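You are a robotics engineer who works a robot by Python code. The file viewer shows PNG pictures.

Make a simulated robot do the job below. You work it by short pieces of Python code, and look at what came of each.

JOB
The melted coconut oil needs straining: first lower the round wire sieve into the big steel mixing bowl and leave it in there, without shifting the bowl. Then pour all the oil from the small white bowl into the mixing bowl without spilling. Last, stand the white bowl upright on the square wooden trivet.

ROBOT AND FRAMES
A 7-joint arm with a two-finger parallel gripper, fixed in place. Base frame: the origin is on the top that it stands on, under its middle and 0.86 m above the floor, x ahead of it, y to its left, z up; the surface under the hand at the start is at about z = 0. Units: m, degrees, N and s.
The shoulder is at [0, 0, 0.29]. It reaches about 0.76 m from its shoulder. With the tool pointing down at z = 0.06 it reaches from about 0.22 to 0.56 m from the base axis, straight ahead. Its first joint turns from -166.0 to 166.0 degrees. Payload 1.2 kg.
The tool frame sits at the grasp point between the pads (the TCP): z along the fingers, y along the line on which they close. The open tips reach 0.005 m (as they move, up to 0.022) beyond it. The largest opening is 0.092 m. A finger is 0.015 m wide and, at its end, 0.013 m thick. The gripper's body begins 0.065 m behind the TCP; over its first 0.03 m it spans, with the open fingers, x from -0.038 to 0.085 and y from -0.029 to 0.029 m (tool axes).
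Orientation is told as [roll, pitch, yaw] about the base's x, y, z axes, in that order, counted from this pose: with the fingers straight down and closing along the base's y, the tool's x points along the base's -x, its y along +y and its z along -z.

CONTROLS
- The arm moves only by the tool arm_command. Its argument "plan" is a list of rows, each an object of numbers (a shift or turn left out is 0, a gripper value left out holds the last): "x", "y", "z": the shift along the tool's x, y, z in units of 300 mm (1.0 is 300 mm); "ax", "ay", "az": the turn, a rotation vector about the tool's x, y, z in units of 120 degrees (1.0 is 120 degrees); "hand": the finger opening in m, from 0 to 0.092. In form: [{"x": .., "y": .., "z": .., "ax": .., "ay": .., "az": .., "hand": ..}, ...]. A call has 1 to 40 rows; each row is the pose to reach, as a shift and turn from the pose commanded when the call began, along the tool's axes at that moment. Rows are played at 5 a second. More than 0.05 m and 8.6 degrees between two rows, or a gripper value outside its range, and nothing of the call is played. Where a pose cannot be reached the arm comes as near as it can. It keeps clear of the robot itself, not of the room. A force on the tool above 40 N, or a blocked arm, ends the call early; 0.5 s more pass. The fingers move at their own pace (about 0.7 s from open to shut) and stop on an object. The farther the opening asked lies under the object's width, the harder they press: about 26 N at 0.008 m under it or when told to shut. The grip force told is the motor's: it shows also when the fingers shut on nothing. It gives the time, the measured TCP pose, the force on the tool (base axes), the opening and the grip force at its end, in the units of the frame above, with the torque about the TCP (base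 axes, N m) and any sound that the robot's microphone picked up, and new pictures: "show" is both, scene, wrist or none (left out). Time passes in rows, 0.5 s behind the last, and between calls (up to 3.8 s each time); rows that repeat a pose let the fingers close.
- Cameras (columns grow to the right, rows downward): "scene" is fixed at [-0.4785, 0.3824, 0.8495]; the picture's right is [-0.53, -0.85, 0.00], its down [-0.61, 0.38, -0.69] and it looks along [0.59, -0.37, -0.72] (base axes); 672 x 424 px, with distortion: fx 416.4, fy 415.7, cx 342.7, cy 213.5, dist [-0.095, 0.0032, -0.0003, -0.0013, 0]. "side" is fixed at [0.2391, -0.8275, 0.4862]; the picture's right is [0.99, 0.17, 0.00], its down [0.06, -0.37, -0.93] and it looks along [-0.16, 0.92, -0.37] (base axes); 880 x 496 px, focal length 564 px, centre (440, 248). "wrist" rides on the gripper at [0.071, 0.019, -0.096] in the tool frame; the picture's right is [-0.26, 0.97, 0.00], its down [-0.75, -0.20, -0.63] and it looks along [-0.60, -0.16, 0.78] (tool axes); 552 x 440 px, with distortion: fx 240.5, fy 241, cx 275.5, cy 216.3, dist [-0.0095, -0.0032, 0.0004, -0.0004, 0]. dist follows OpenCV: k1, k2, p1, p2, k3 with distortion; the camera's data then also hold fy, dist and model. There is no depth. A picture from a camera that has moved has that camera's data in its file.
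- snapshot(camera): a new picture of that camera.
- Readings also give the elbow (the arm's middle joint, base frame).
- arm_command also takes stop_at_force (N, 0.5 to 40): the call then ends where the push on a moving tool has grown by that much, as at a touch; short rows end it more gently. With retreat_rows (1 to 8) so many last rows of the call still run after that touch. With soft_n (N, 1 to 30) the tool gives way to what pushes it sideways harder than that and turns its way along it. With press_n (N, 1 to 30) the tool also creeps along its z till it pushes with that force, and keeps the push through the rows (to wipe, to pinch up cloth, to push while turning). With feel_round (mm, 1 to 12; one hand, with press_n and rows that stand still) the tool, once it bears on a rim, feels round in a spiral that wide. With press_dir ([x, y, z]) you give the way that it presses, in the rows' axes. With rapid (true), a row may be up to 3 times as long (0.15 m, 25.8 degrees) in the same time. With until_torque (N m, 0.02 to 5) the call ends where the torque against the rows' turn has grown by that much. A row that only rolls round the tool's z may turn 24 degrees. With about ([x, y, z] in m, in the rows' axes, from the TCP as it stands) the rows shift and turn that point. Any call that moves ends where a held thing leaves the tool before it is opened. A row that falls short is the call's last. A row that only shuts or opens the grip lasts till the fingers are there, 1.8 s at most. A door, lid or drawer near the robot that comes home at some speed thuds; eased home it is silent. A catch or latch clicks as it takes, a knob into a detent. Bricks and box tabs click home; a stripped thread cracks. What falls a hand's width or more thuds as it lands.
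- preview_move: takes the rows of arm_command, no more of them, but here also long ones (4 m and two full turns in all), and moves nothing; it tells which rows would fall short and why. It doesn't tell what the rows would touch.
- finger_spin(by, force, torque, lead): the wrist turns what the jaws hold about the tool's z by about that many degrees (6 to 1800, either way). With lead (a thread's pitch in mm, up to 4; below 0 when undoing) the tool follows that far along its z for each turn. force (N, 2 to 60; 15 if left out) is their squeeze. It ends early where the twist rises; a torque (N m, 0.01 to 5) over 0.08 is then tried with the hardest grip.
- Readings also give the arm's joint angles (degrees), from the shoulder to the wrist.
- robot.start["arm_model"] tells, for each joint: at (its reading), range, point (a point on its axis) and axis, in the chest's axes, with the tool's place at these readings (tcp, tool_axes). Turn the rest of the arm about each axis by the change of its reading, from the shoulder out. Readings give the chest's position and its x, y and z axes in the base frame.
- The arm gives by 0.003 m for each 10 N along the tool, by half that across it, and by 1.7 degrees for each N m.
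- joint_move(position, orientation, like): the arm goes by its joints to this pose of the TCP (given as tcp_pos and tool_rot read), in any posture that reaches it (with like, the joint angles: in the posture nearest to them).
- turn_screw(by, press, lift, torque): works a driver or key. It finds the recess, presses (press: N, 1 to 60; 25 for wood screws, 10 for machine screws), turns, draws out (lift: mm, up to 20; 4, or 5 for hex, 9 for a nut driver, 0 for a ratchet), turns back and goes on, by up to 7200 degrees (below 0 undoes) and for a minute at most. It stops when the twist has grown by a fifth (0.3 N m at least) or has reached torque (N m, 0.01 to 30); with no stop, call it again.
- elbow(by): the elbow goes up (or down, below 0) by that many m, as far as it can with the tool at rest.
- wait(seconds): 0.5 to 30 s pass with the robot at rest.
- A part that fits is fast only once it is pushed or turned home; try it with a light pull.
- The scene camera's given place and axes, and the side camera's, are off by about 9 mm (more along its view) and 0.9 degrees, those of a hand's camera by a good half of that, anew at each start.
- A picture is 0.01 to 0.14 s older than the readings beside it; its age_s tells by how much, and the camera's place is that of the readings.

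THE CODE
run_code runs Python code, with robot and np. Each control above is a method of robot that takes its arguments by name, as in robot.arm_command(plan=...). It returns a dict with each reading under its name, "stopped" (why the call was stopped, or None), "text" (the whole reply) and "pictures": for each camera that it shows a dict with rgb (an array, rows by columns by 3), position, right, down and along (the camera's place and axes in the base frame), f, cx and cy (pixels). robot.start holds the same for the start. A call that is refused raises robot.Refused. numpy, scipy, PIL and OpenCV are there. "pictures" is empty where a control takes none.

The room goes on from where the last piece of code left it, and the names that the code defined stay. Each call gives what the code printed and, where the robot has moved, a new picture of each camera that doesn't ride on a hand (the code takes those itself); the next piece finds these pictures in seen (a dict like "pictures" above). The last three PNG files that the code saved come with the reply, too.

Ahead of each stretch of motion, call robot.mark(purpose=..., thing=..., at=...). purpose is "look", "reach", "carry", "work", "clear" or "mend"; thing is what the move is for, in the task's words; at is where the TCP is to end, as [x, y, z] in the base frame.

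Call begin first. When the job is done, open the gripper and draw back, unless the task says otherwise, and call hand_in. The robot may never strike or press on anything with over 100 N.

Request:
begin()

```text
The code runs in /workdir/runs/start0.
clock: 0.0
tcp_pos: [0.296, 0.1516, 0.4575]
tool_rot: [0.0, 0.0, 0.1]
contact_force: [0.0, -0.6, -0.2]
moment: [0.01, 0.0, 0.03]
gripper_width: 0.0919
finger_force: 0.0
joint angles: [-26.8, 8.8, 0.3, 69.9, -0.3, 101.2, 27.3]
elbow: [0.0676, 0.0369, 0.5706]
chest position: [0.0002, 0.0013, 0.2901]
chest axes: [[1.0, 0.0004, 0.0], [-0.0004, 1.0, 0.0], [0.0, 0.0, 1.0]]
at 0 s; pictures: scene, side
```

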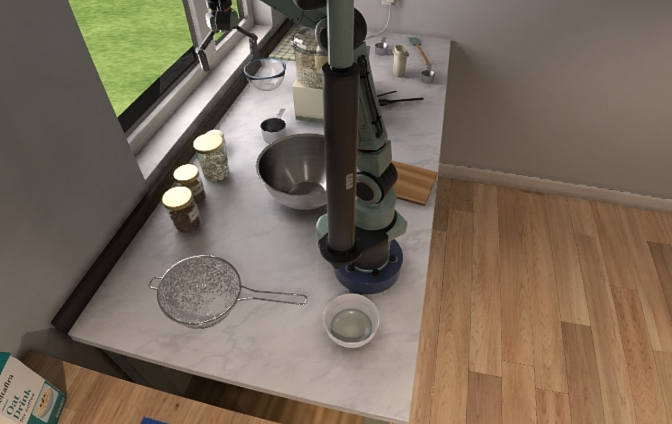

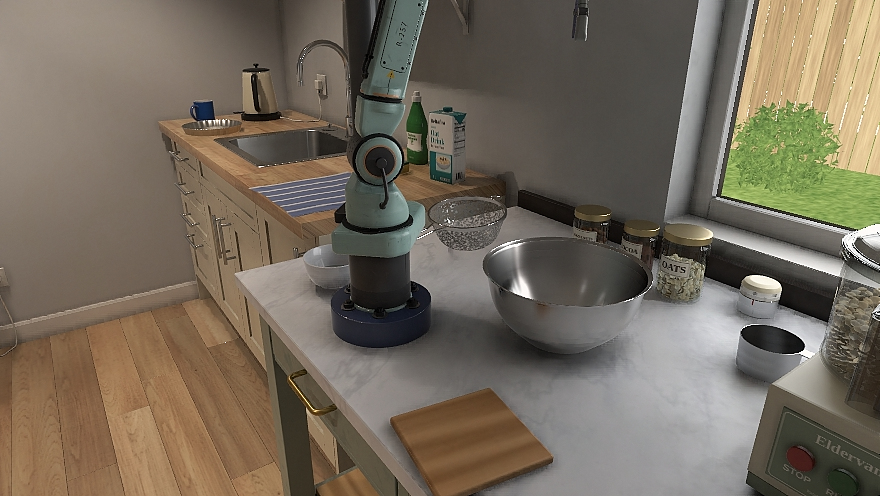

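```python
import cv2, json
from PIL import Image
print({k:v for k,v in robot.start.items() if k not in('pictures',)})
P={}
for c in ['scene','side','wrist']:
    r=robot.snapshot(camera=c)
    P[c]=r['pictures'][c]
    print(c,{k:v for k,v in P[c].items() if k!='rgb'})
def save(img,name,s=1,box=None):
    if box: img=img[box[1]:box[3],box[0]:box[2]]
    im=cv2.resize(img,None,fx=s,fy=s,interpolation=cv2.INTER_CUBIC)
    Image.fromarray(im).save(name)
save(P['scene']['rgb'],'a.png',4,(130,220,430,370))
save(P['side']['rgb'],'b.png',3,(280,170,680,370))
save(P['wrist']['rgb'],'c.png',2)
```

```text
{'stopped': None, 'text': 'clock: 0.0\ntcp_pos: [0.296, 0.1516, 0.4575]\ntool_rot: [0.0, 0.0, 0.1]\ncontact_force: [0.0, -0.6, -0.2]\nmoment: [0.01, 0.0, 0.03]\ngripper_width: 0.0919\nfinger_force: 0.0\njoint angles: [-26.8, 8.8, 0.3, 69.9, -0.3, 101.2, 27.3]\nelbow: [0.0676, 0.0369, 0.5706]\nchest position: [0.0002, 0.0013, 0.2901]\nchest axes: [[1.0, 0.0004, 0.0], [-0.0004, 1.0, 0.0], [0.0, 0.0, 1.0]]', 'clock': 0.0, 'tcp_pos': [0.296, 0.1516, 0.4575], 'tool_rot': [0.0, 0.0, 0.1], 'contact_force': [0.0, -0.6, -0.2], 'moment': [0.01, 0.0, 0.03], 'gripper_width': 0.0919, 'finger_force': 0.0, 'joint angles': [-26.8, 8.8, 0.3, 69.9, -0.3, 101.2, 27.3], 'elbow': [0.0676, 0.0369, 0.5706], 'chest position': [0.0002, 0.0013, 0.2901], 'chest axes': [[1.0, 0.0004, 0.0], [-0.0004, 1.0, 0.0], [0.0, 0.0, 1.0]], 'arm_model': {'at': [-26.79, 8.81, 0.32, 69.94, -0.26, 101.24, 27.34], 'range': [[-164.0, 164.0], [-84.0, 118.0], [-147.0, 147.0], [2.0, 147.0], [-84.0, 84.0], [-115.0, 115.0], [-172.0, 172.0]], 'point': [[0.0, 0.0, -0.1], [0.0, 0.0, 0.0], [0.0119, 0.006, 0.086], [0.0661, 0.0335, 0.282], [0.2495, 0.1273, 0.3536], [0.2965, 0.1517, 0.3641], [0.2965, 0.1517, 0.2941]], 'axis': [[0.0, 0.0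, -1.0], [-0.4507, 0.8927, 0.0], [0.1368, 0.069, 0.9882], [-0.4555, 0.8902, 0.0008], [0.1732, 0.0896, -0.9808], [-0.4595, 0.8882, 0.0], [0.0001, 0.0, -1.0]], 'slides': [False, False, False, False, False, False, False], 'tcp': [0.2965, 0.1517, 0.1681], 'tool_axes': [[-1.0, -0.0003, -0.0001], [-0.0003, 1.0, 0.0], [0.0001, 0.0, -1.0]]}}
scene {'position': array([-0.4785,  0.3824,  0.8495]), 'right': array([-0.5325, -0.8464,  0.    ]), 'down': array([-0.6101,  0.3839, -0.6931]), 'along': array([ 0.5867, -0.3691, -0.7208]), 'f': 416.4, 'cx': 342.7, 'cy': 213.5, 'fy': 415.7, 'dist': array([-0.095 ,  0.0032, -0.0003, -0.0013,  0.    ]), 'model': 'radial', 'age_s': 0.053}
side {'position': array([ 0.2391, -0.8275,  0.4862]), 'right': array([0.9856, 0.1694, 0.    ]), 'down': array([ 0.0629, -0.366 , -0.9285]), 'along': array([-0.1573,  0.9151, -0.3714]), 'f': 564.3, 'cx': 440.0, 'cy': 248.0, 'age_s': 0.09}
wrist {'position': array([0.2269, 0.1709, 0.5545]), 'right': array([ 2.615e-01,  9.652e-01, -8.000e-04]), 'down': array([ 0.7536, -0.2038,  0.6249]), 'along': array([ 0.6031, -0.164 , -0.7807]), 'f': 240.5, 'cx': 275.5, 'cy': 216.3, 'fy': 241.0, 'dist': array([-0.0095, -0.0032,  0.0004, -0.0004,  0.    ]), 'model': 'radial', 'age_s': 0.037}
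at 0 s; pictures: a.png, b.png, c.png
```

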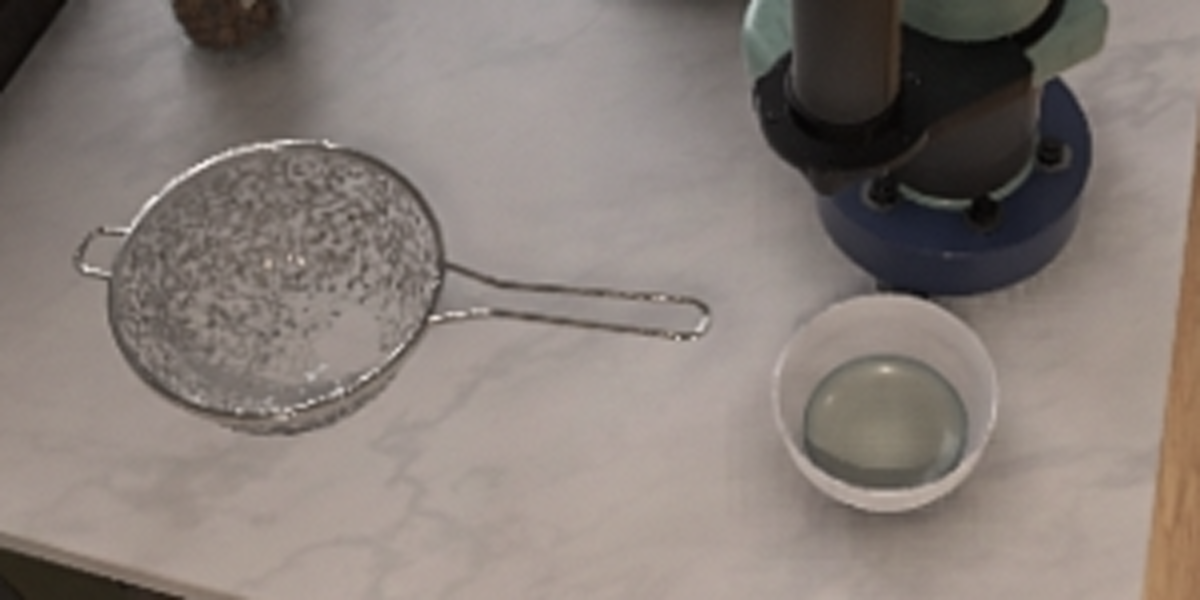

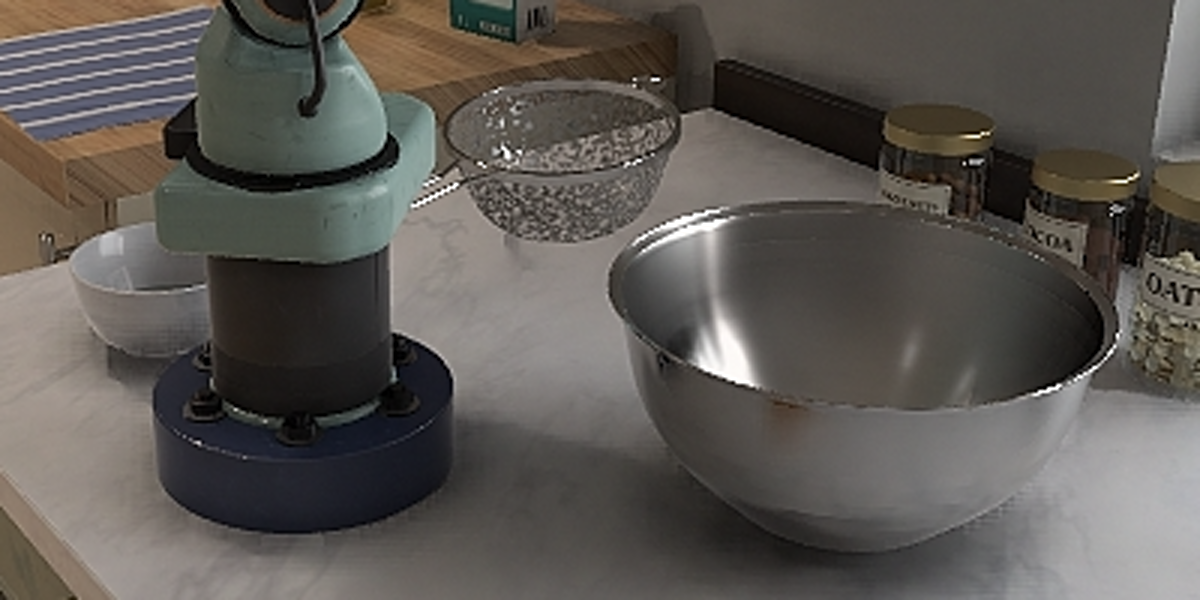

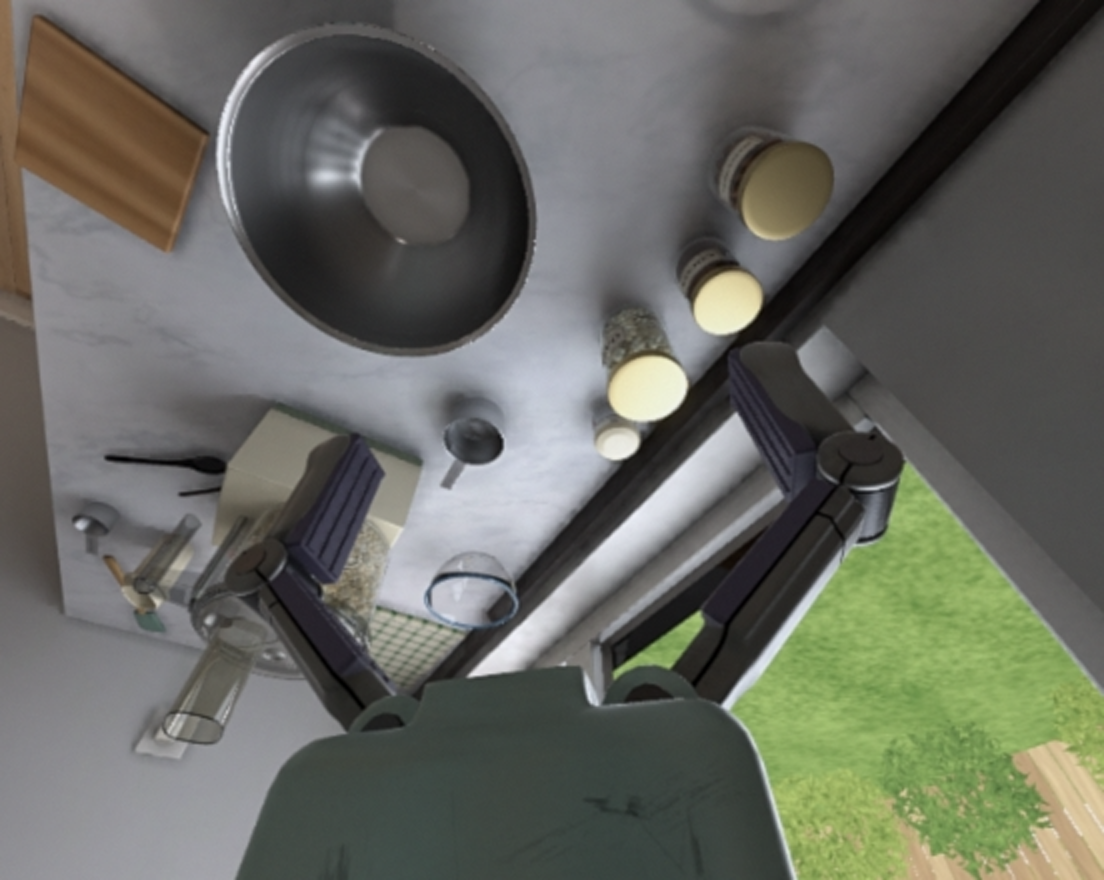

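```python
from scipy.spatial.transform import Rotation as Rot, Slerp
from scipy.optimize import least_squares
def camR(c): return np.array([c['right'],c['down'],c['along']],float)
def K(c): return np.array([[c['f'],0,c['cx']],[0,c.get('fy',c['f']),c['cy']],[0,0,1.]])
def D(c): return np.array(c.get('dist',np.zeros(5)),float)
def proj(c,pts):
    pts=np.atleast_2d(np.array(pts,float))
    q=(pts-np.array(c['position']))@camR(c).T
    uv,_=cv2.projectPoints(q.reshape(-1,1,3),np.zeros(3),np.zeros(3),K(c),D(c))
    return uv.reshape(-1,2)
def ray(c,uv):
    uv=np.atleast_2d(np.array(uv,float))
    n=cv2.undistortPoints(uv.reshape(-1,1,2),K(c),D(c)).reshape(-1,2)
    d=np.c_[n,np.ones(len(n))]@camR(c)
    return d/np.linalg.norm(d,axis=1)[:,None]
def onz(c,uv,z):
    d=ray(c,uv); p=np.array(c['position'])
    return p+d*((z-p[2])/d[:,2])[:,None]
def tri(obs):
    A=np.zeros((3,3));b=np.zeros(3)
    for c,uv in obs:
        d=ray(c,uv)[0];M=np.eye(3)-np.outer(d,d);A+=M;b+=M@np.array(c['position'])
    p=np.linalg.solve(A,b)
    return p,[np.round(proj(c,p)[0]-np.array(uv),1) for c,uv in obs]
def grid(img,name,box,s,step=10,pts=None,gain=1.0):
    x0,y0,x1,y1=box
    im=cv2.resize(np.clip(img[y0:y1,x0:x1].astype(float)*gain,0,255).astype(np.uint8),None,fx=s,fy=s,interpolation=cv2.INTER_CUBIC).copy()
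    T=lambda u,v:(int(round((u-x0+.5)*s-.5)),int(round((v-y0+.5)*s-.5)))
    for u in range((x0//step+1)*step,x1,step):
        cv2.line(im,T(u,y0),(T(u,y0)[0],10),(255,255,0),1)
        if u%(2*step)==0: cv2.putText(im,str(u),(T(u,y0)[0]-12,22),0,.4,(255,255,0),1)
        for v in range((y0//step+1)*step,y1,step): cv2.circle(im,T(u,v),1,(255,255,0),-1)
    for v in range((y0//step+1)*step,y1,step):
        cv2.putText(im,str(v),(0,T(x0,v)[1]+4),0,.4,(255,255,0),1)
    if pts is not None:
        for u,v in pts: 
            if abs(u)<1e4 and abs(v)<1e4: cv2.circle(im,T(u,v),1,(255,0,0),-1)
    Image.fromarray(im).save(name)
np.set_printoptions(precision=4,suppress=True,linewidth=160)
# average few snapshots for less noise
def avg(cam,n=6):
    rs=[robot.snapshot(camera=cam)['pictures'][cam] for _ in range(n)]
    c=dict(rs[-1]); c['rgb']=np.mean([r['rgb'].astype(float) for r in rs],0).round().astype(np.uint8)
    return c
r=robot.snapshot(camera='scene'); print(r['text'][:300])
grid(P['scene']['rgb'],'a.png',(140,240,320,340),7)
grid(P['side']['rgb'],'b.png',(400,180,530,260),9)
grid(P['scene']['rgb'],'c.png',(300,220,430,360),7)
```

```text
taken
at 0 s; pictures: a.png, b.png, c.png
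```

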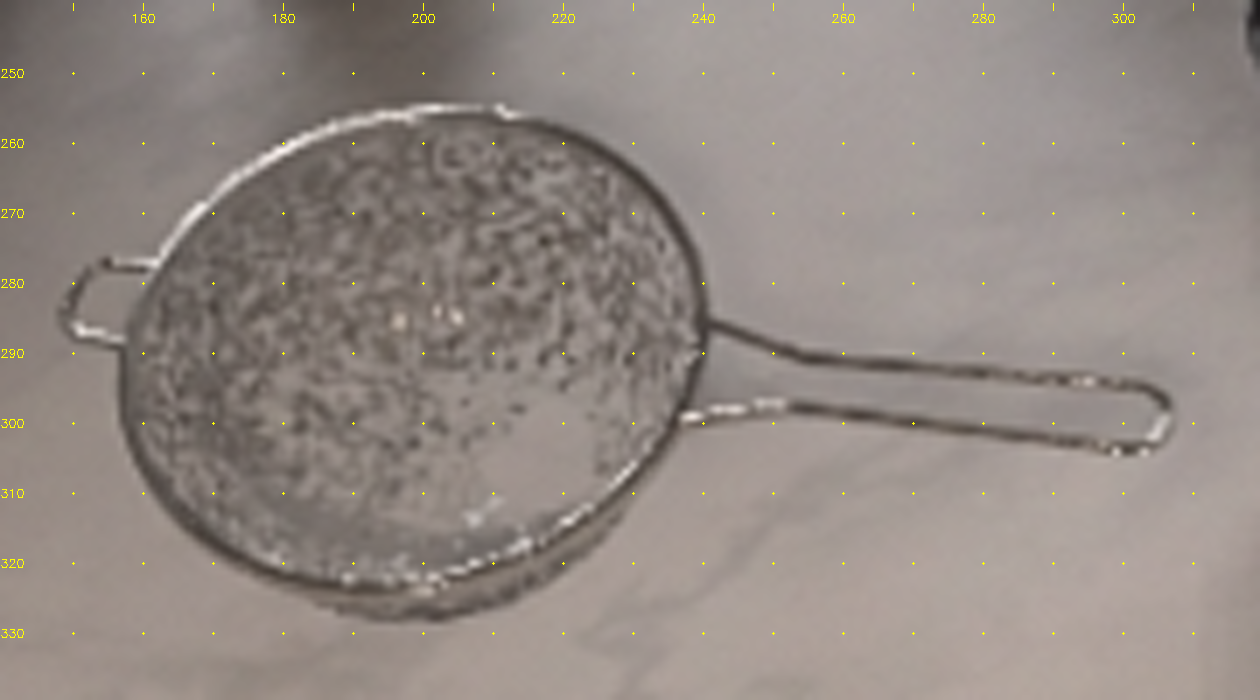

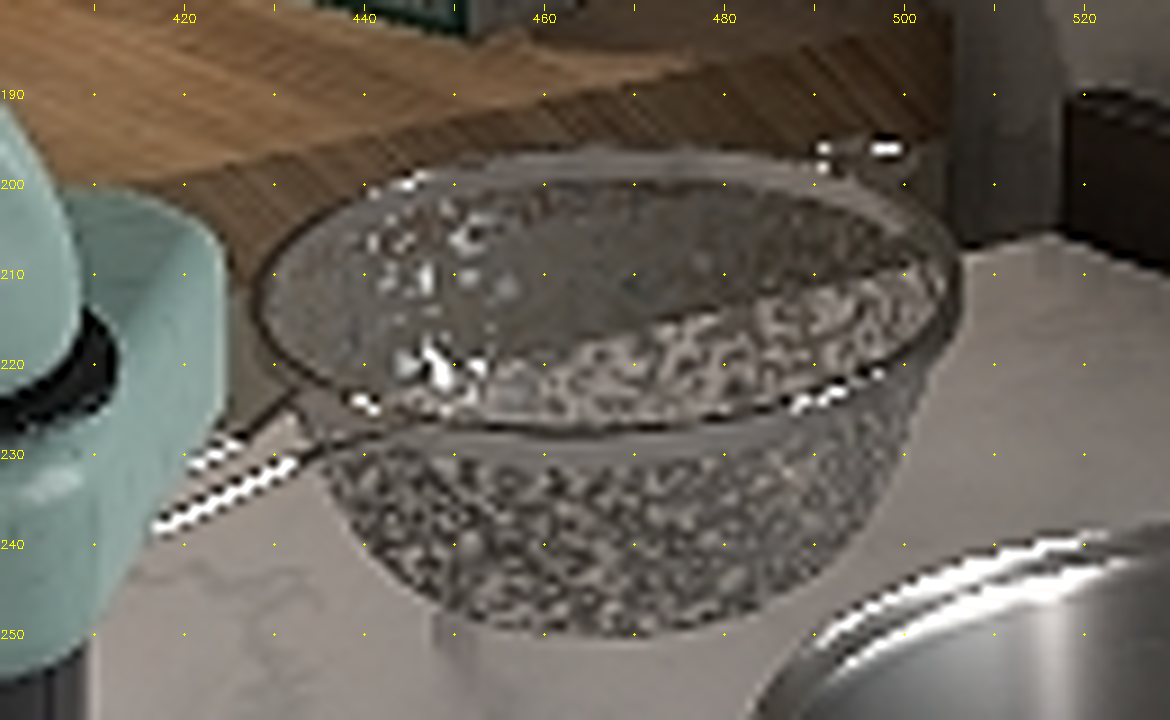

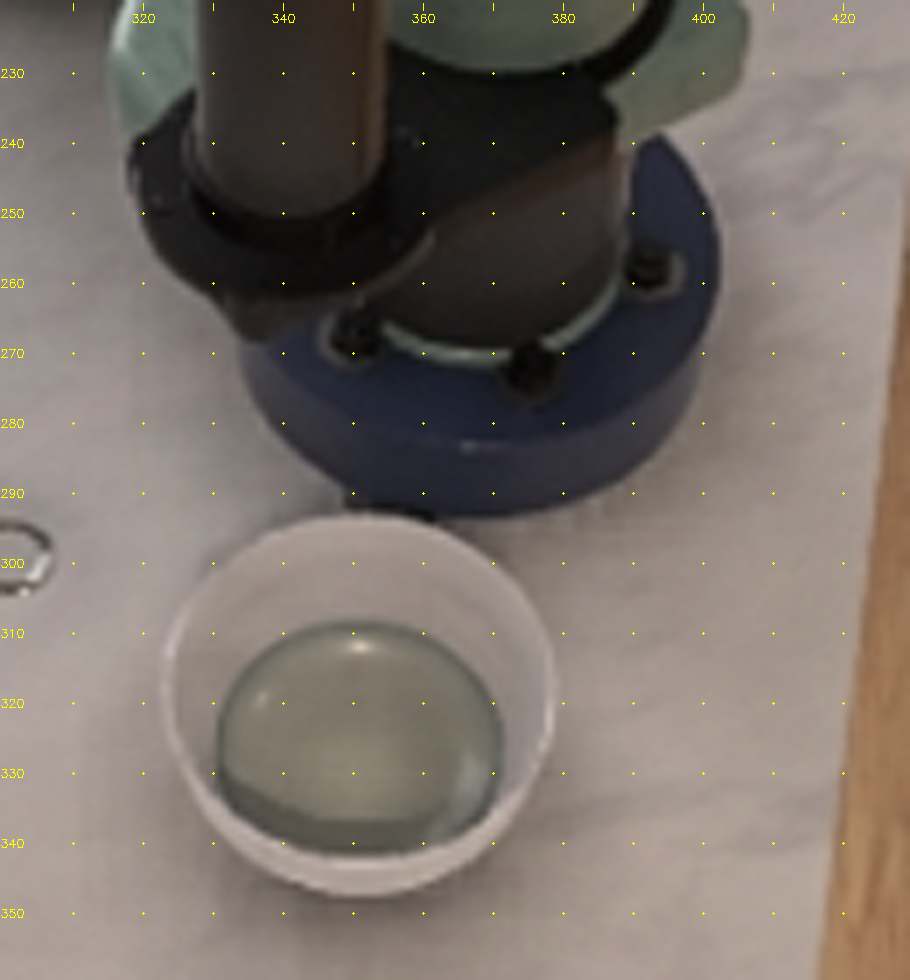

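```python
grid(P['side']['rgb'],'a.png',(290,230,450,360),7)
grid(P['side']['rgb'],'b.png',(470,220,670,370),6)
grid(P['scene']['rgb'],'c.png',(240,110,460,230),6)
```

```text
at 0 s; pictures: a.png, b.png, c.png
```

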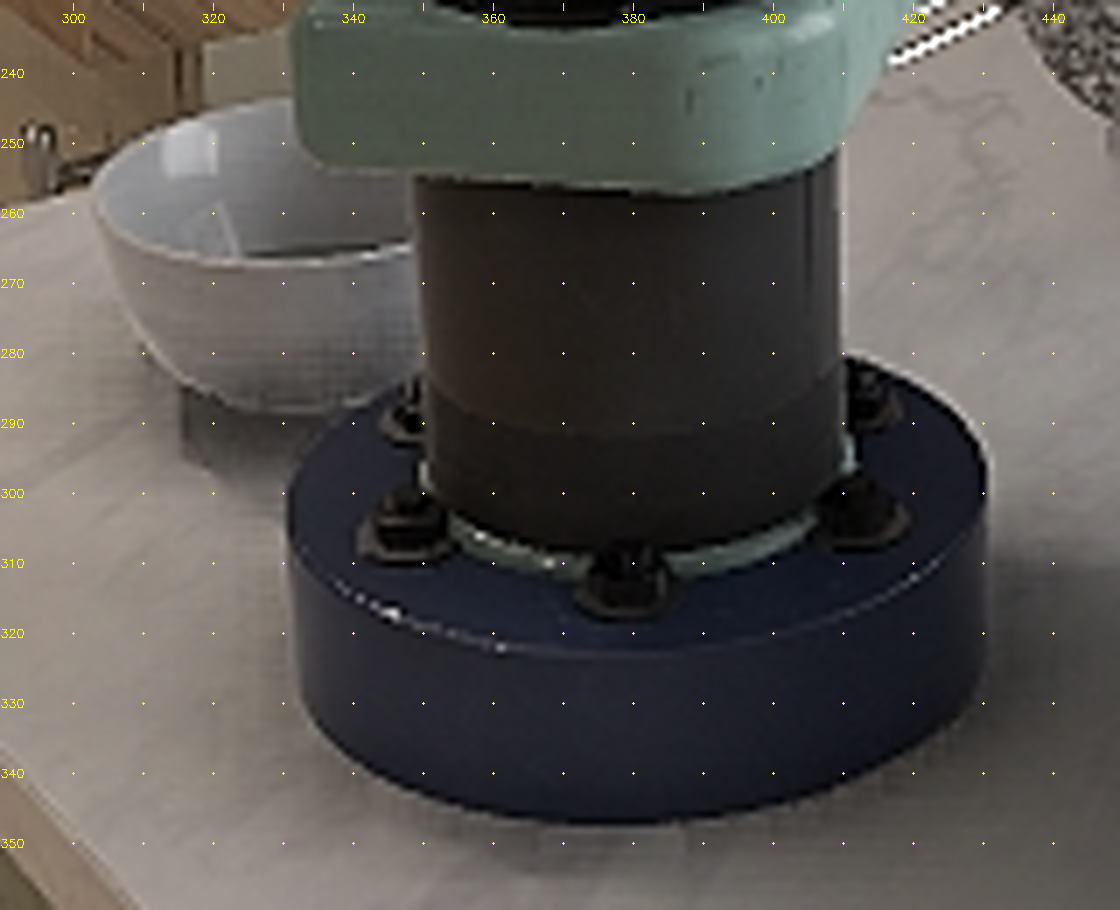

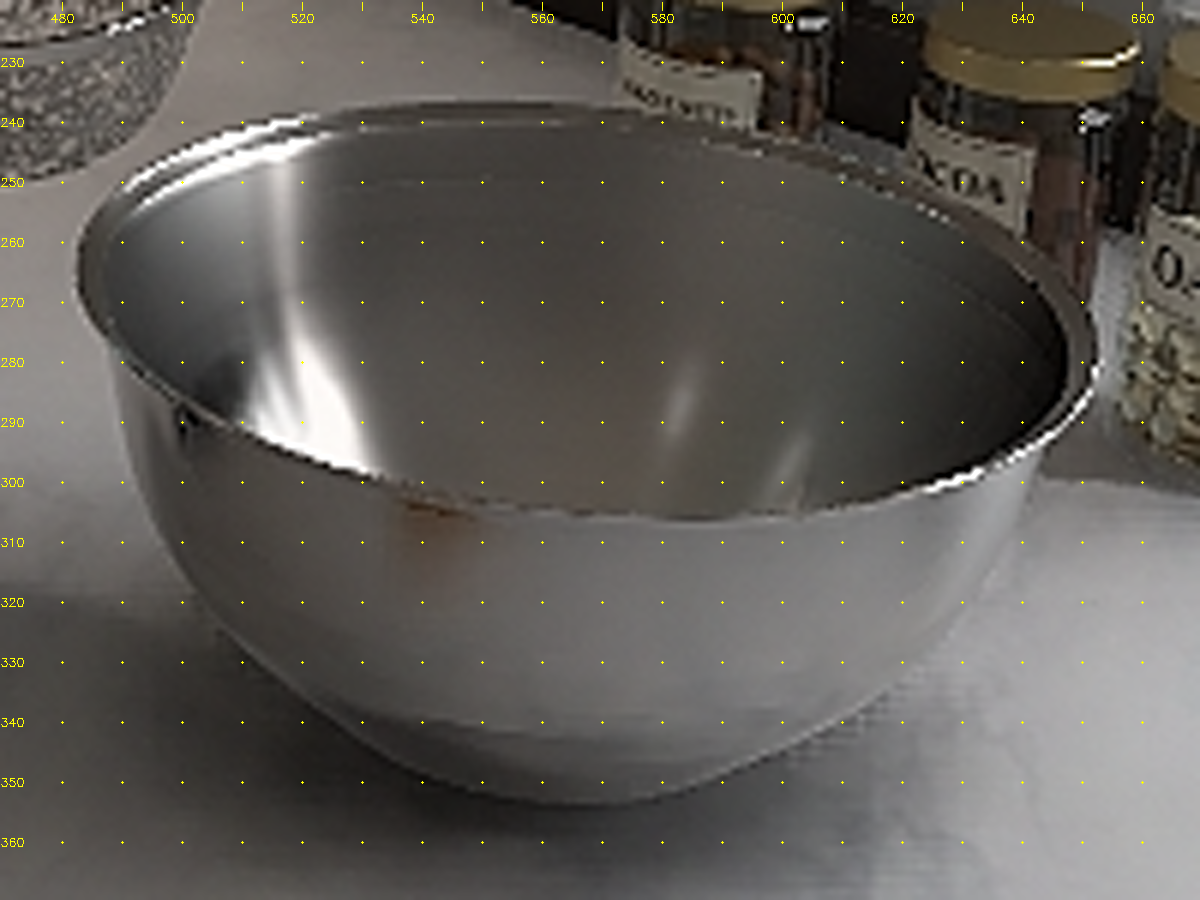

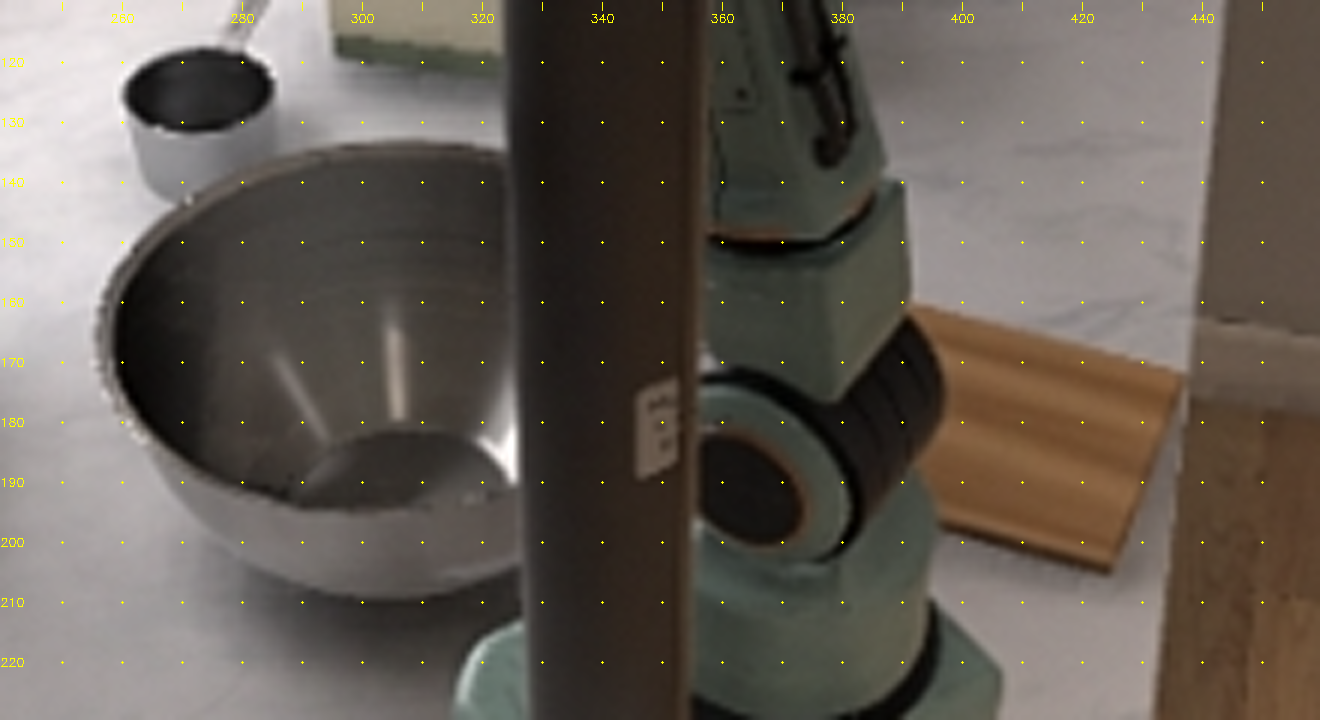

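```python
grid(P['side']['rgb'],'a.png',(370,370,570,496),6)
grid(P['wrist']['rgb'],'b.png',(0,0,290,200),4)
save(P['scene']['rgb'],'c.png',2)
```

```text
at 0 s; pictures: a.png, b.png, c.png
```

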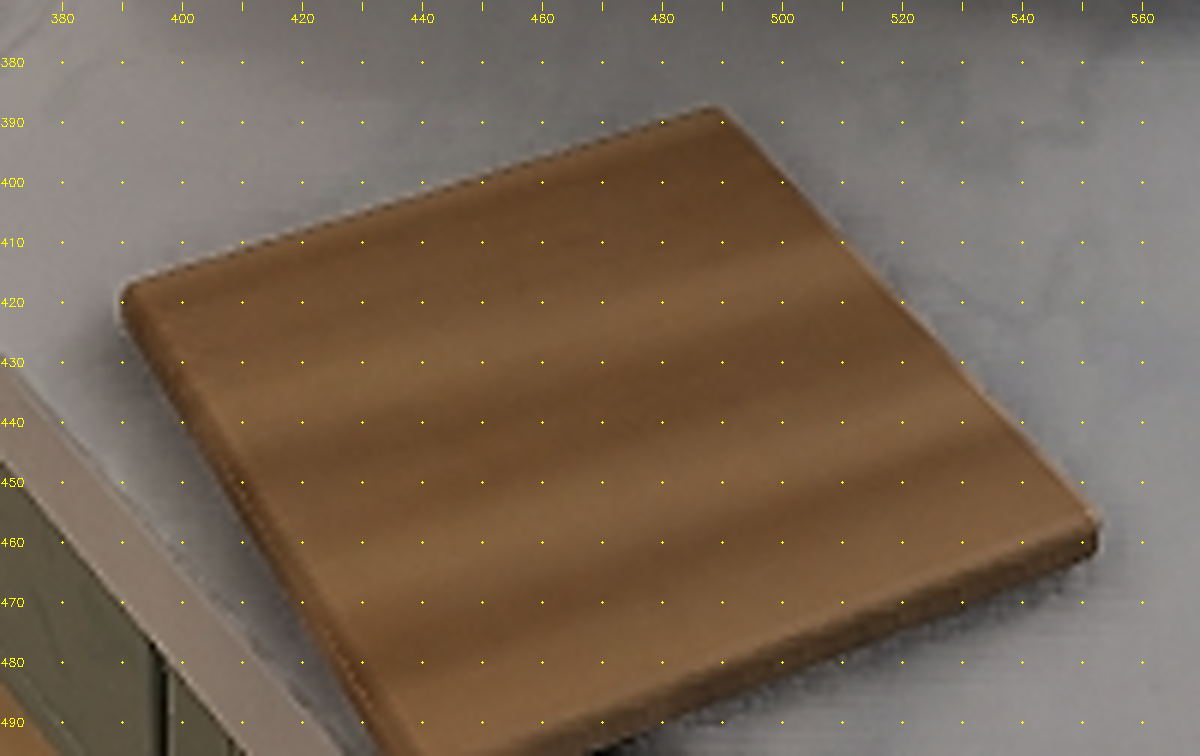

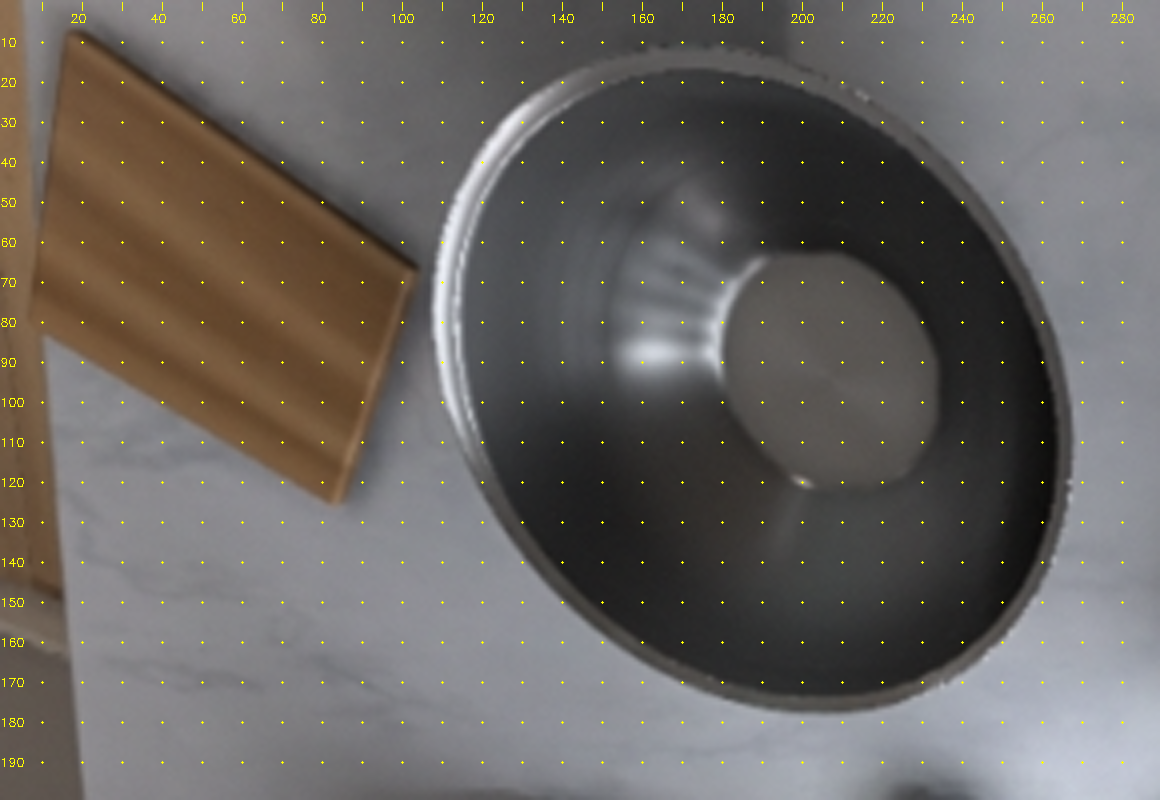

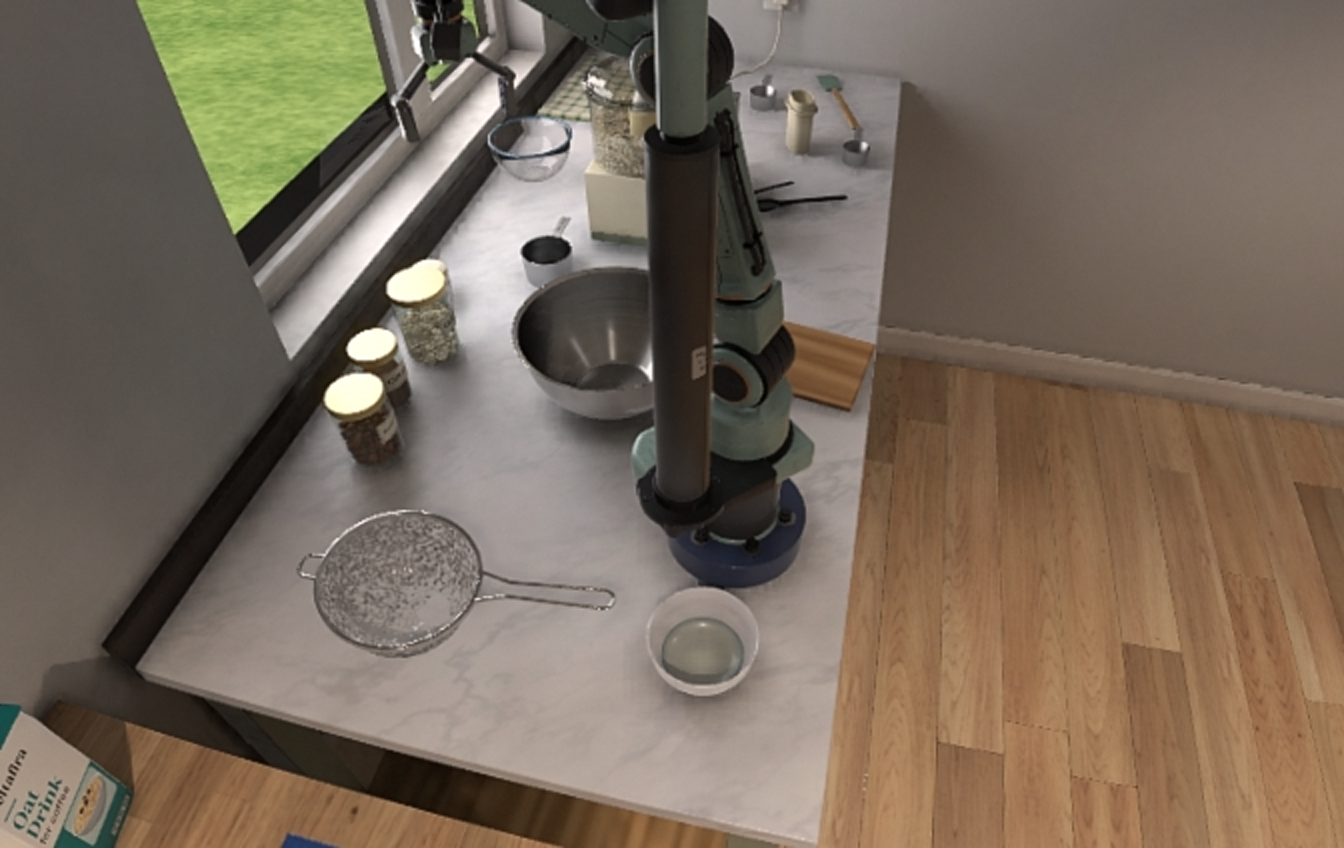

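```python
def uz(pts,x0,y0,s): 
    p=np.array(pts,float); return np.c_[x0+(p[:,0]+.5)/s-.5,y0+(p[:,1]+.5)/s-.5]
CAM={'scene':P['scene'],'side':P['side'],'w0':P['wrist']}
CO=[] # circle obs: name, cam, pts
CO.append(('sieve','scene',uz([(450,109),(560,125),(630,165),(680,225),(704,300),(698,380),(672,430),(620,490),(540,543),(450,580),(380,590),(290,578),(210,537),(150,470),(124,390),(130,325),(160,262),(210,198),(280,146),(360,120)],140,240,7)))
CO.append(('sieve','side',uz([(256,305),(275,260),(330,215),(410,182),(500,160),(620,149),(740,152),(840,175),(920,215),(958,270),(945,325),(880,372),(810,402),(700,424),(580,433),(470,427),(370,405),(295,370)],400,180,9)))
CO.append(('white','scene',uz([(360,512),(440,527),(510,580),(548,650),(557,710),(162,690),(178,620),(225,560),(290,522),(360,868)],300,220,7)))
CO.append(('white','side',uz([(91,190),(105,160),(150,128),(220,106),(285,98),(110,228),(170,254),(250,265),(330,262),(400,252)],290,230,7)))
CO.append(('ptop','side',uz([(287,510),(300,560),(345,592),(395,613),(500,647),(620,657),(740,647),(850,612),(915,577),(975,520),(988,480),(965,425),(900,372),(330,430)],290,230,7)))
CO.append(('pbot','side',uz([(310,715),(370,765),(480,808),(620,825),(760,810),(880,768),(960,715)],290,230,7)))
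CO.append(('ptop','scene',uz([(660,135),(700,185),(720,260),(705,330),(660,390),(570,435),(470,446)],300,220,7)))
CO.append(('pbot','scene',uz([(690,410),(640,470),(560,508),(490,518),(330,480),(270,425)],300,220,7)))
CO.append(('mix','w0',uz([(432,310),(440,225),(470,155),(520,100),(590,62),(690,45),(790,60),(870,95),(950,160),(1020,250),(1060,350),(1073,450),(1062,540),(1020,625),(940,688),(830,713),(720,698),(620,650),(540,575),(480,490),(445,400)],0,0,4)))
CO.append(('mix','side',uz([(77,270),(95,220),(150,170),(250,128),(370,107),(500,100),(640,110),(780,135),(900,172),(1000,225),(1070,285),(1099,350),(1085,405),(1030,452),(940,490),(820,513),(690,520),(560,515),(430,495),(300,460),(190,410),(115,345)],470,220,6)))
CO.append(('mix','scene',uz([(95,335),(110,280),(150,228),(220,180),(310,150),(410,140),(500,147),(110,400),(145,445)],240,110,6)))
CO.append(('mixb','w0',uz([(722,345),(735,295),(770,257),(830,252),(890,280),(930,335),(938,400),(910,470),(860,488),(805,485),(750,430)],0,0,4)))
CO.append(('mixb','scene',uz([(300,485),(335,450),(400,431),(460,438),(500,465)],240,110,6)))
PO=[]
for n,p in zip('ABC',uz([(120,288),(718,103),(1102,520)],370,370,6)): PO.append(('t'+n,'side',p))
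for n,p in zip('ABCD',uz([(68,30),(418,270),(340,506),(25,325)],0,0,4)): PO.append(('t'+n,'w0',p))
for n,p in zip('DA',uz([(1185,373),(1112,567)],240,110,6)): PO.append(('t'+n,'scene',p))
for n in 'ABCD': print(n,tri([(CAM[c],p) for m,c,p in PO if m=='t'+n]))
for n,c,p in CO:
    z={'sieve':.07,'white':.06,'ptop':.04,'pbot':0,'mix':.12,'mixb':0}[n]
    q=onz(CAM[c],p,z); s=least_squares(lambda x:np.hypot(q[:,0]-x[0],q[:,1]-x[1])-x[2],[*q.mean(0)[:2],.05]);print(n,c,s.x,s.fun.std())
grid(P['scene']['rgb'],'a.png',(150,0,300,240),4)
grid(P['side']['rgb'],'b.png',(550,190,830,390),4)
grid(P['wrist']['rgb'],'c.png',(200,50,430,260),4)
```

```text
A (array([ 0.0849, -0.2535,  0.023 ]), [array([ 7.6, -5.1]), array([-1.7,  3.2]), array([2.8, 4.1])])
B (array([ 0.1978, -0.1666,  0.0142]), [array([1.9, 0.3]), array([-0.9, -1.4])])
C (array([ 0.2832, -0.2874,  0.0126]), [array([1.6, 0.1]), array([-0.5, -0.8])])
D (array([ 0.1682, -0.3519,  0.0462]), [array([-3.1,  1.4]), array([-1.1,  1.5])])
sieve scene [0.134  0.379  0.0933] 0.0029319378922138405
sieve side [0.087  0.4448 0.1079] 0.01138735278990551
white scene [-0.1048  0.1267  0.0605] 0.0007913773853780591
white side [-0.1403  0.1538  0.0636] 0.0008401603778571383
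ptop side [-0.0109  0.0222  0.0869] 0.0012279038429380907
pbot side [-0.0078  0.0147  0.0869] 0.0005651611515811121
ptop scene [ 0.0278 -0.0098  0.0851] 0.0002525874169971948
pbot scene [ 0.0276 -0.0082  0.0868] 0.00039548058107097717
mix w0 [0.3004 0.0004 0.1327] 0.0006626015690761387
mix side [0.2969 0.0296 0.1359] 0.0020463680357142603
mix scene [ 0.3398 -0.0095  0.1372] 0.000494395809738738
mixb w0 [0.3005 0.0026 0.0574] 0.001296492194626669
mixb scene [ 0.3392 -0.0066  0.0546] 0.00020544692290893867
at 0 s; pictures: a.png, b.png, c.png
```

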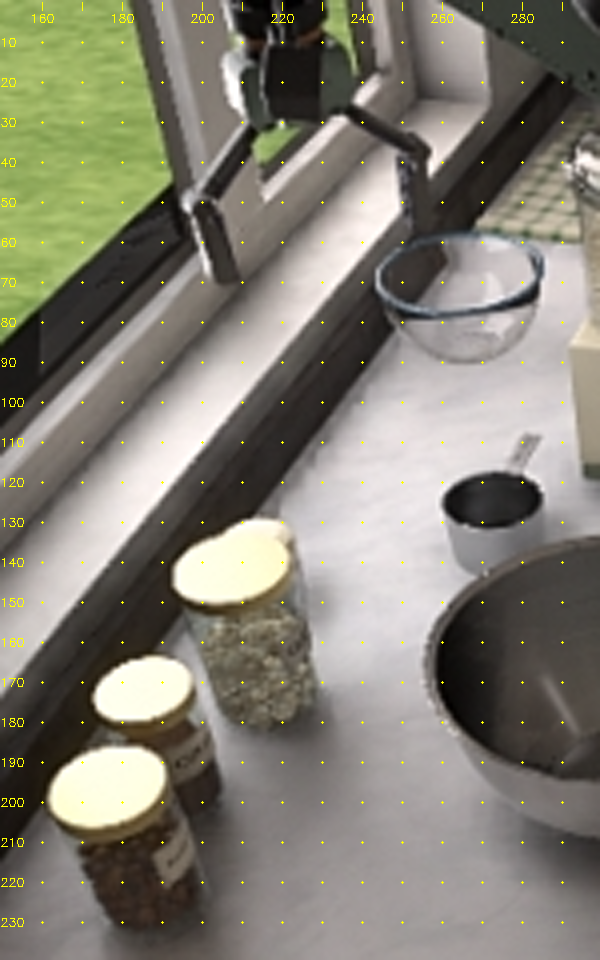

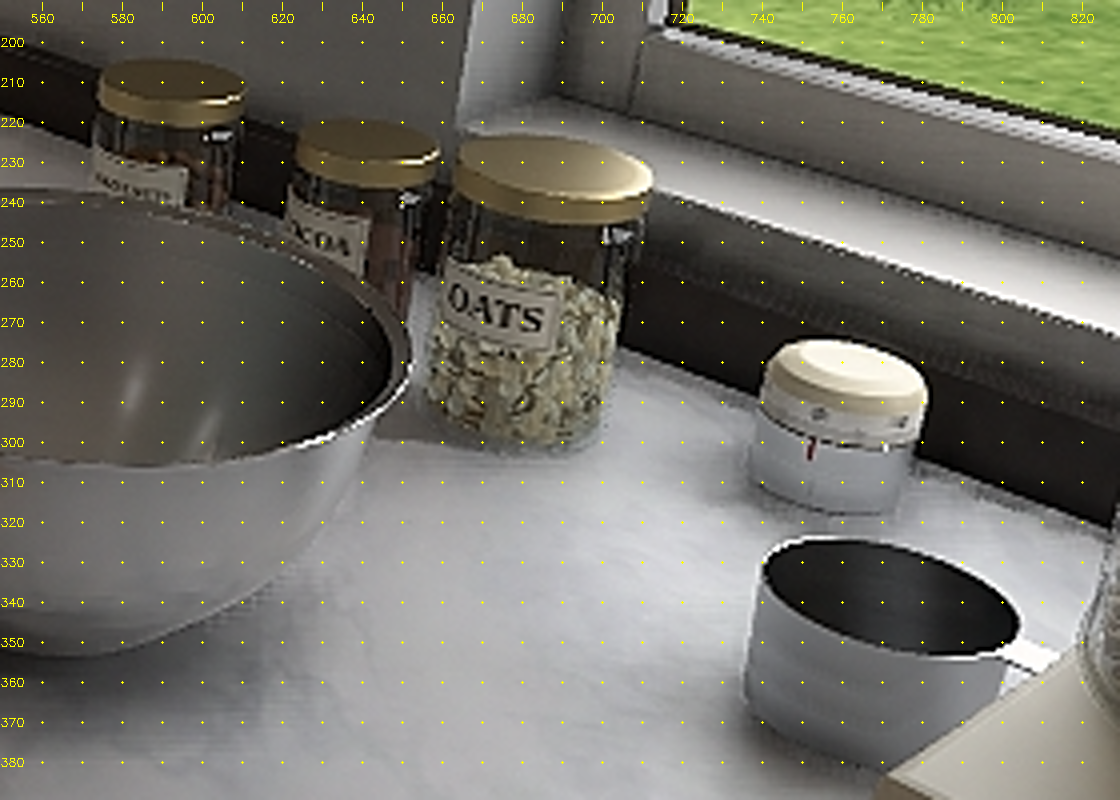

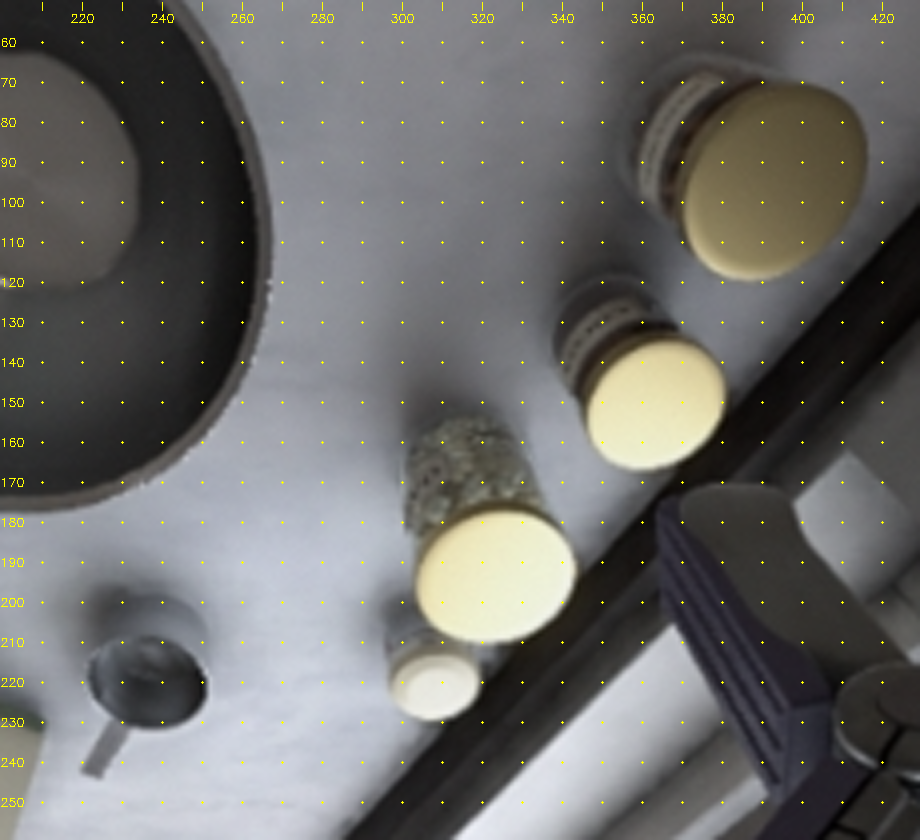

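```python
for n,p in zip(['haz','coc','oat','cup'],uz([(108,785),(143,688),(232,569),(492,499)],150,0,4)): PO.append((n,'scene',p))
for n,p in zip(['haz','coc','oat','cup'],uz([(172,81),(370,143),(556,168),(890,597)],550,190,4)): PO.append((n,'side',p))
for n,p in zip(['haz','coc','oat','cup'],uz([(777,182),(657,404),(497,576),(148,682)],200,50,4)): PO.append((n,'w0',p))
KP=[('scene',uz([(225,278)],150,0,4)[0],np.array([.296,.1516+.0525,.4535])),('scene',uz([(415,236)],150,0,4)[0],np.array([.296,.1516-.0525,.4535]))]
print(proj(P['side'],[k[2] for k in KP]),proj(P['scene'],[k[2] for k in KP]),[k[1] for k in KP])
grid(P['side']['rgb'],'a.png',(540,0,640,70),8)
grid(P['side']['rgb'],'b.png',(220,0,540,330),3,step=20,gain=1.5)
```

```text
[[577.5188  43.2861]
 [581.2508  45.6547]] [[210.0198  78.6038]
 [258.8076  64.8   ]] [array([205.875,  69.125]), array([253.375,  58.625])]
at 0 s; pictures: a.png, b.png
```

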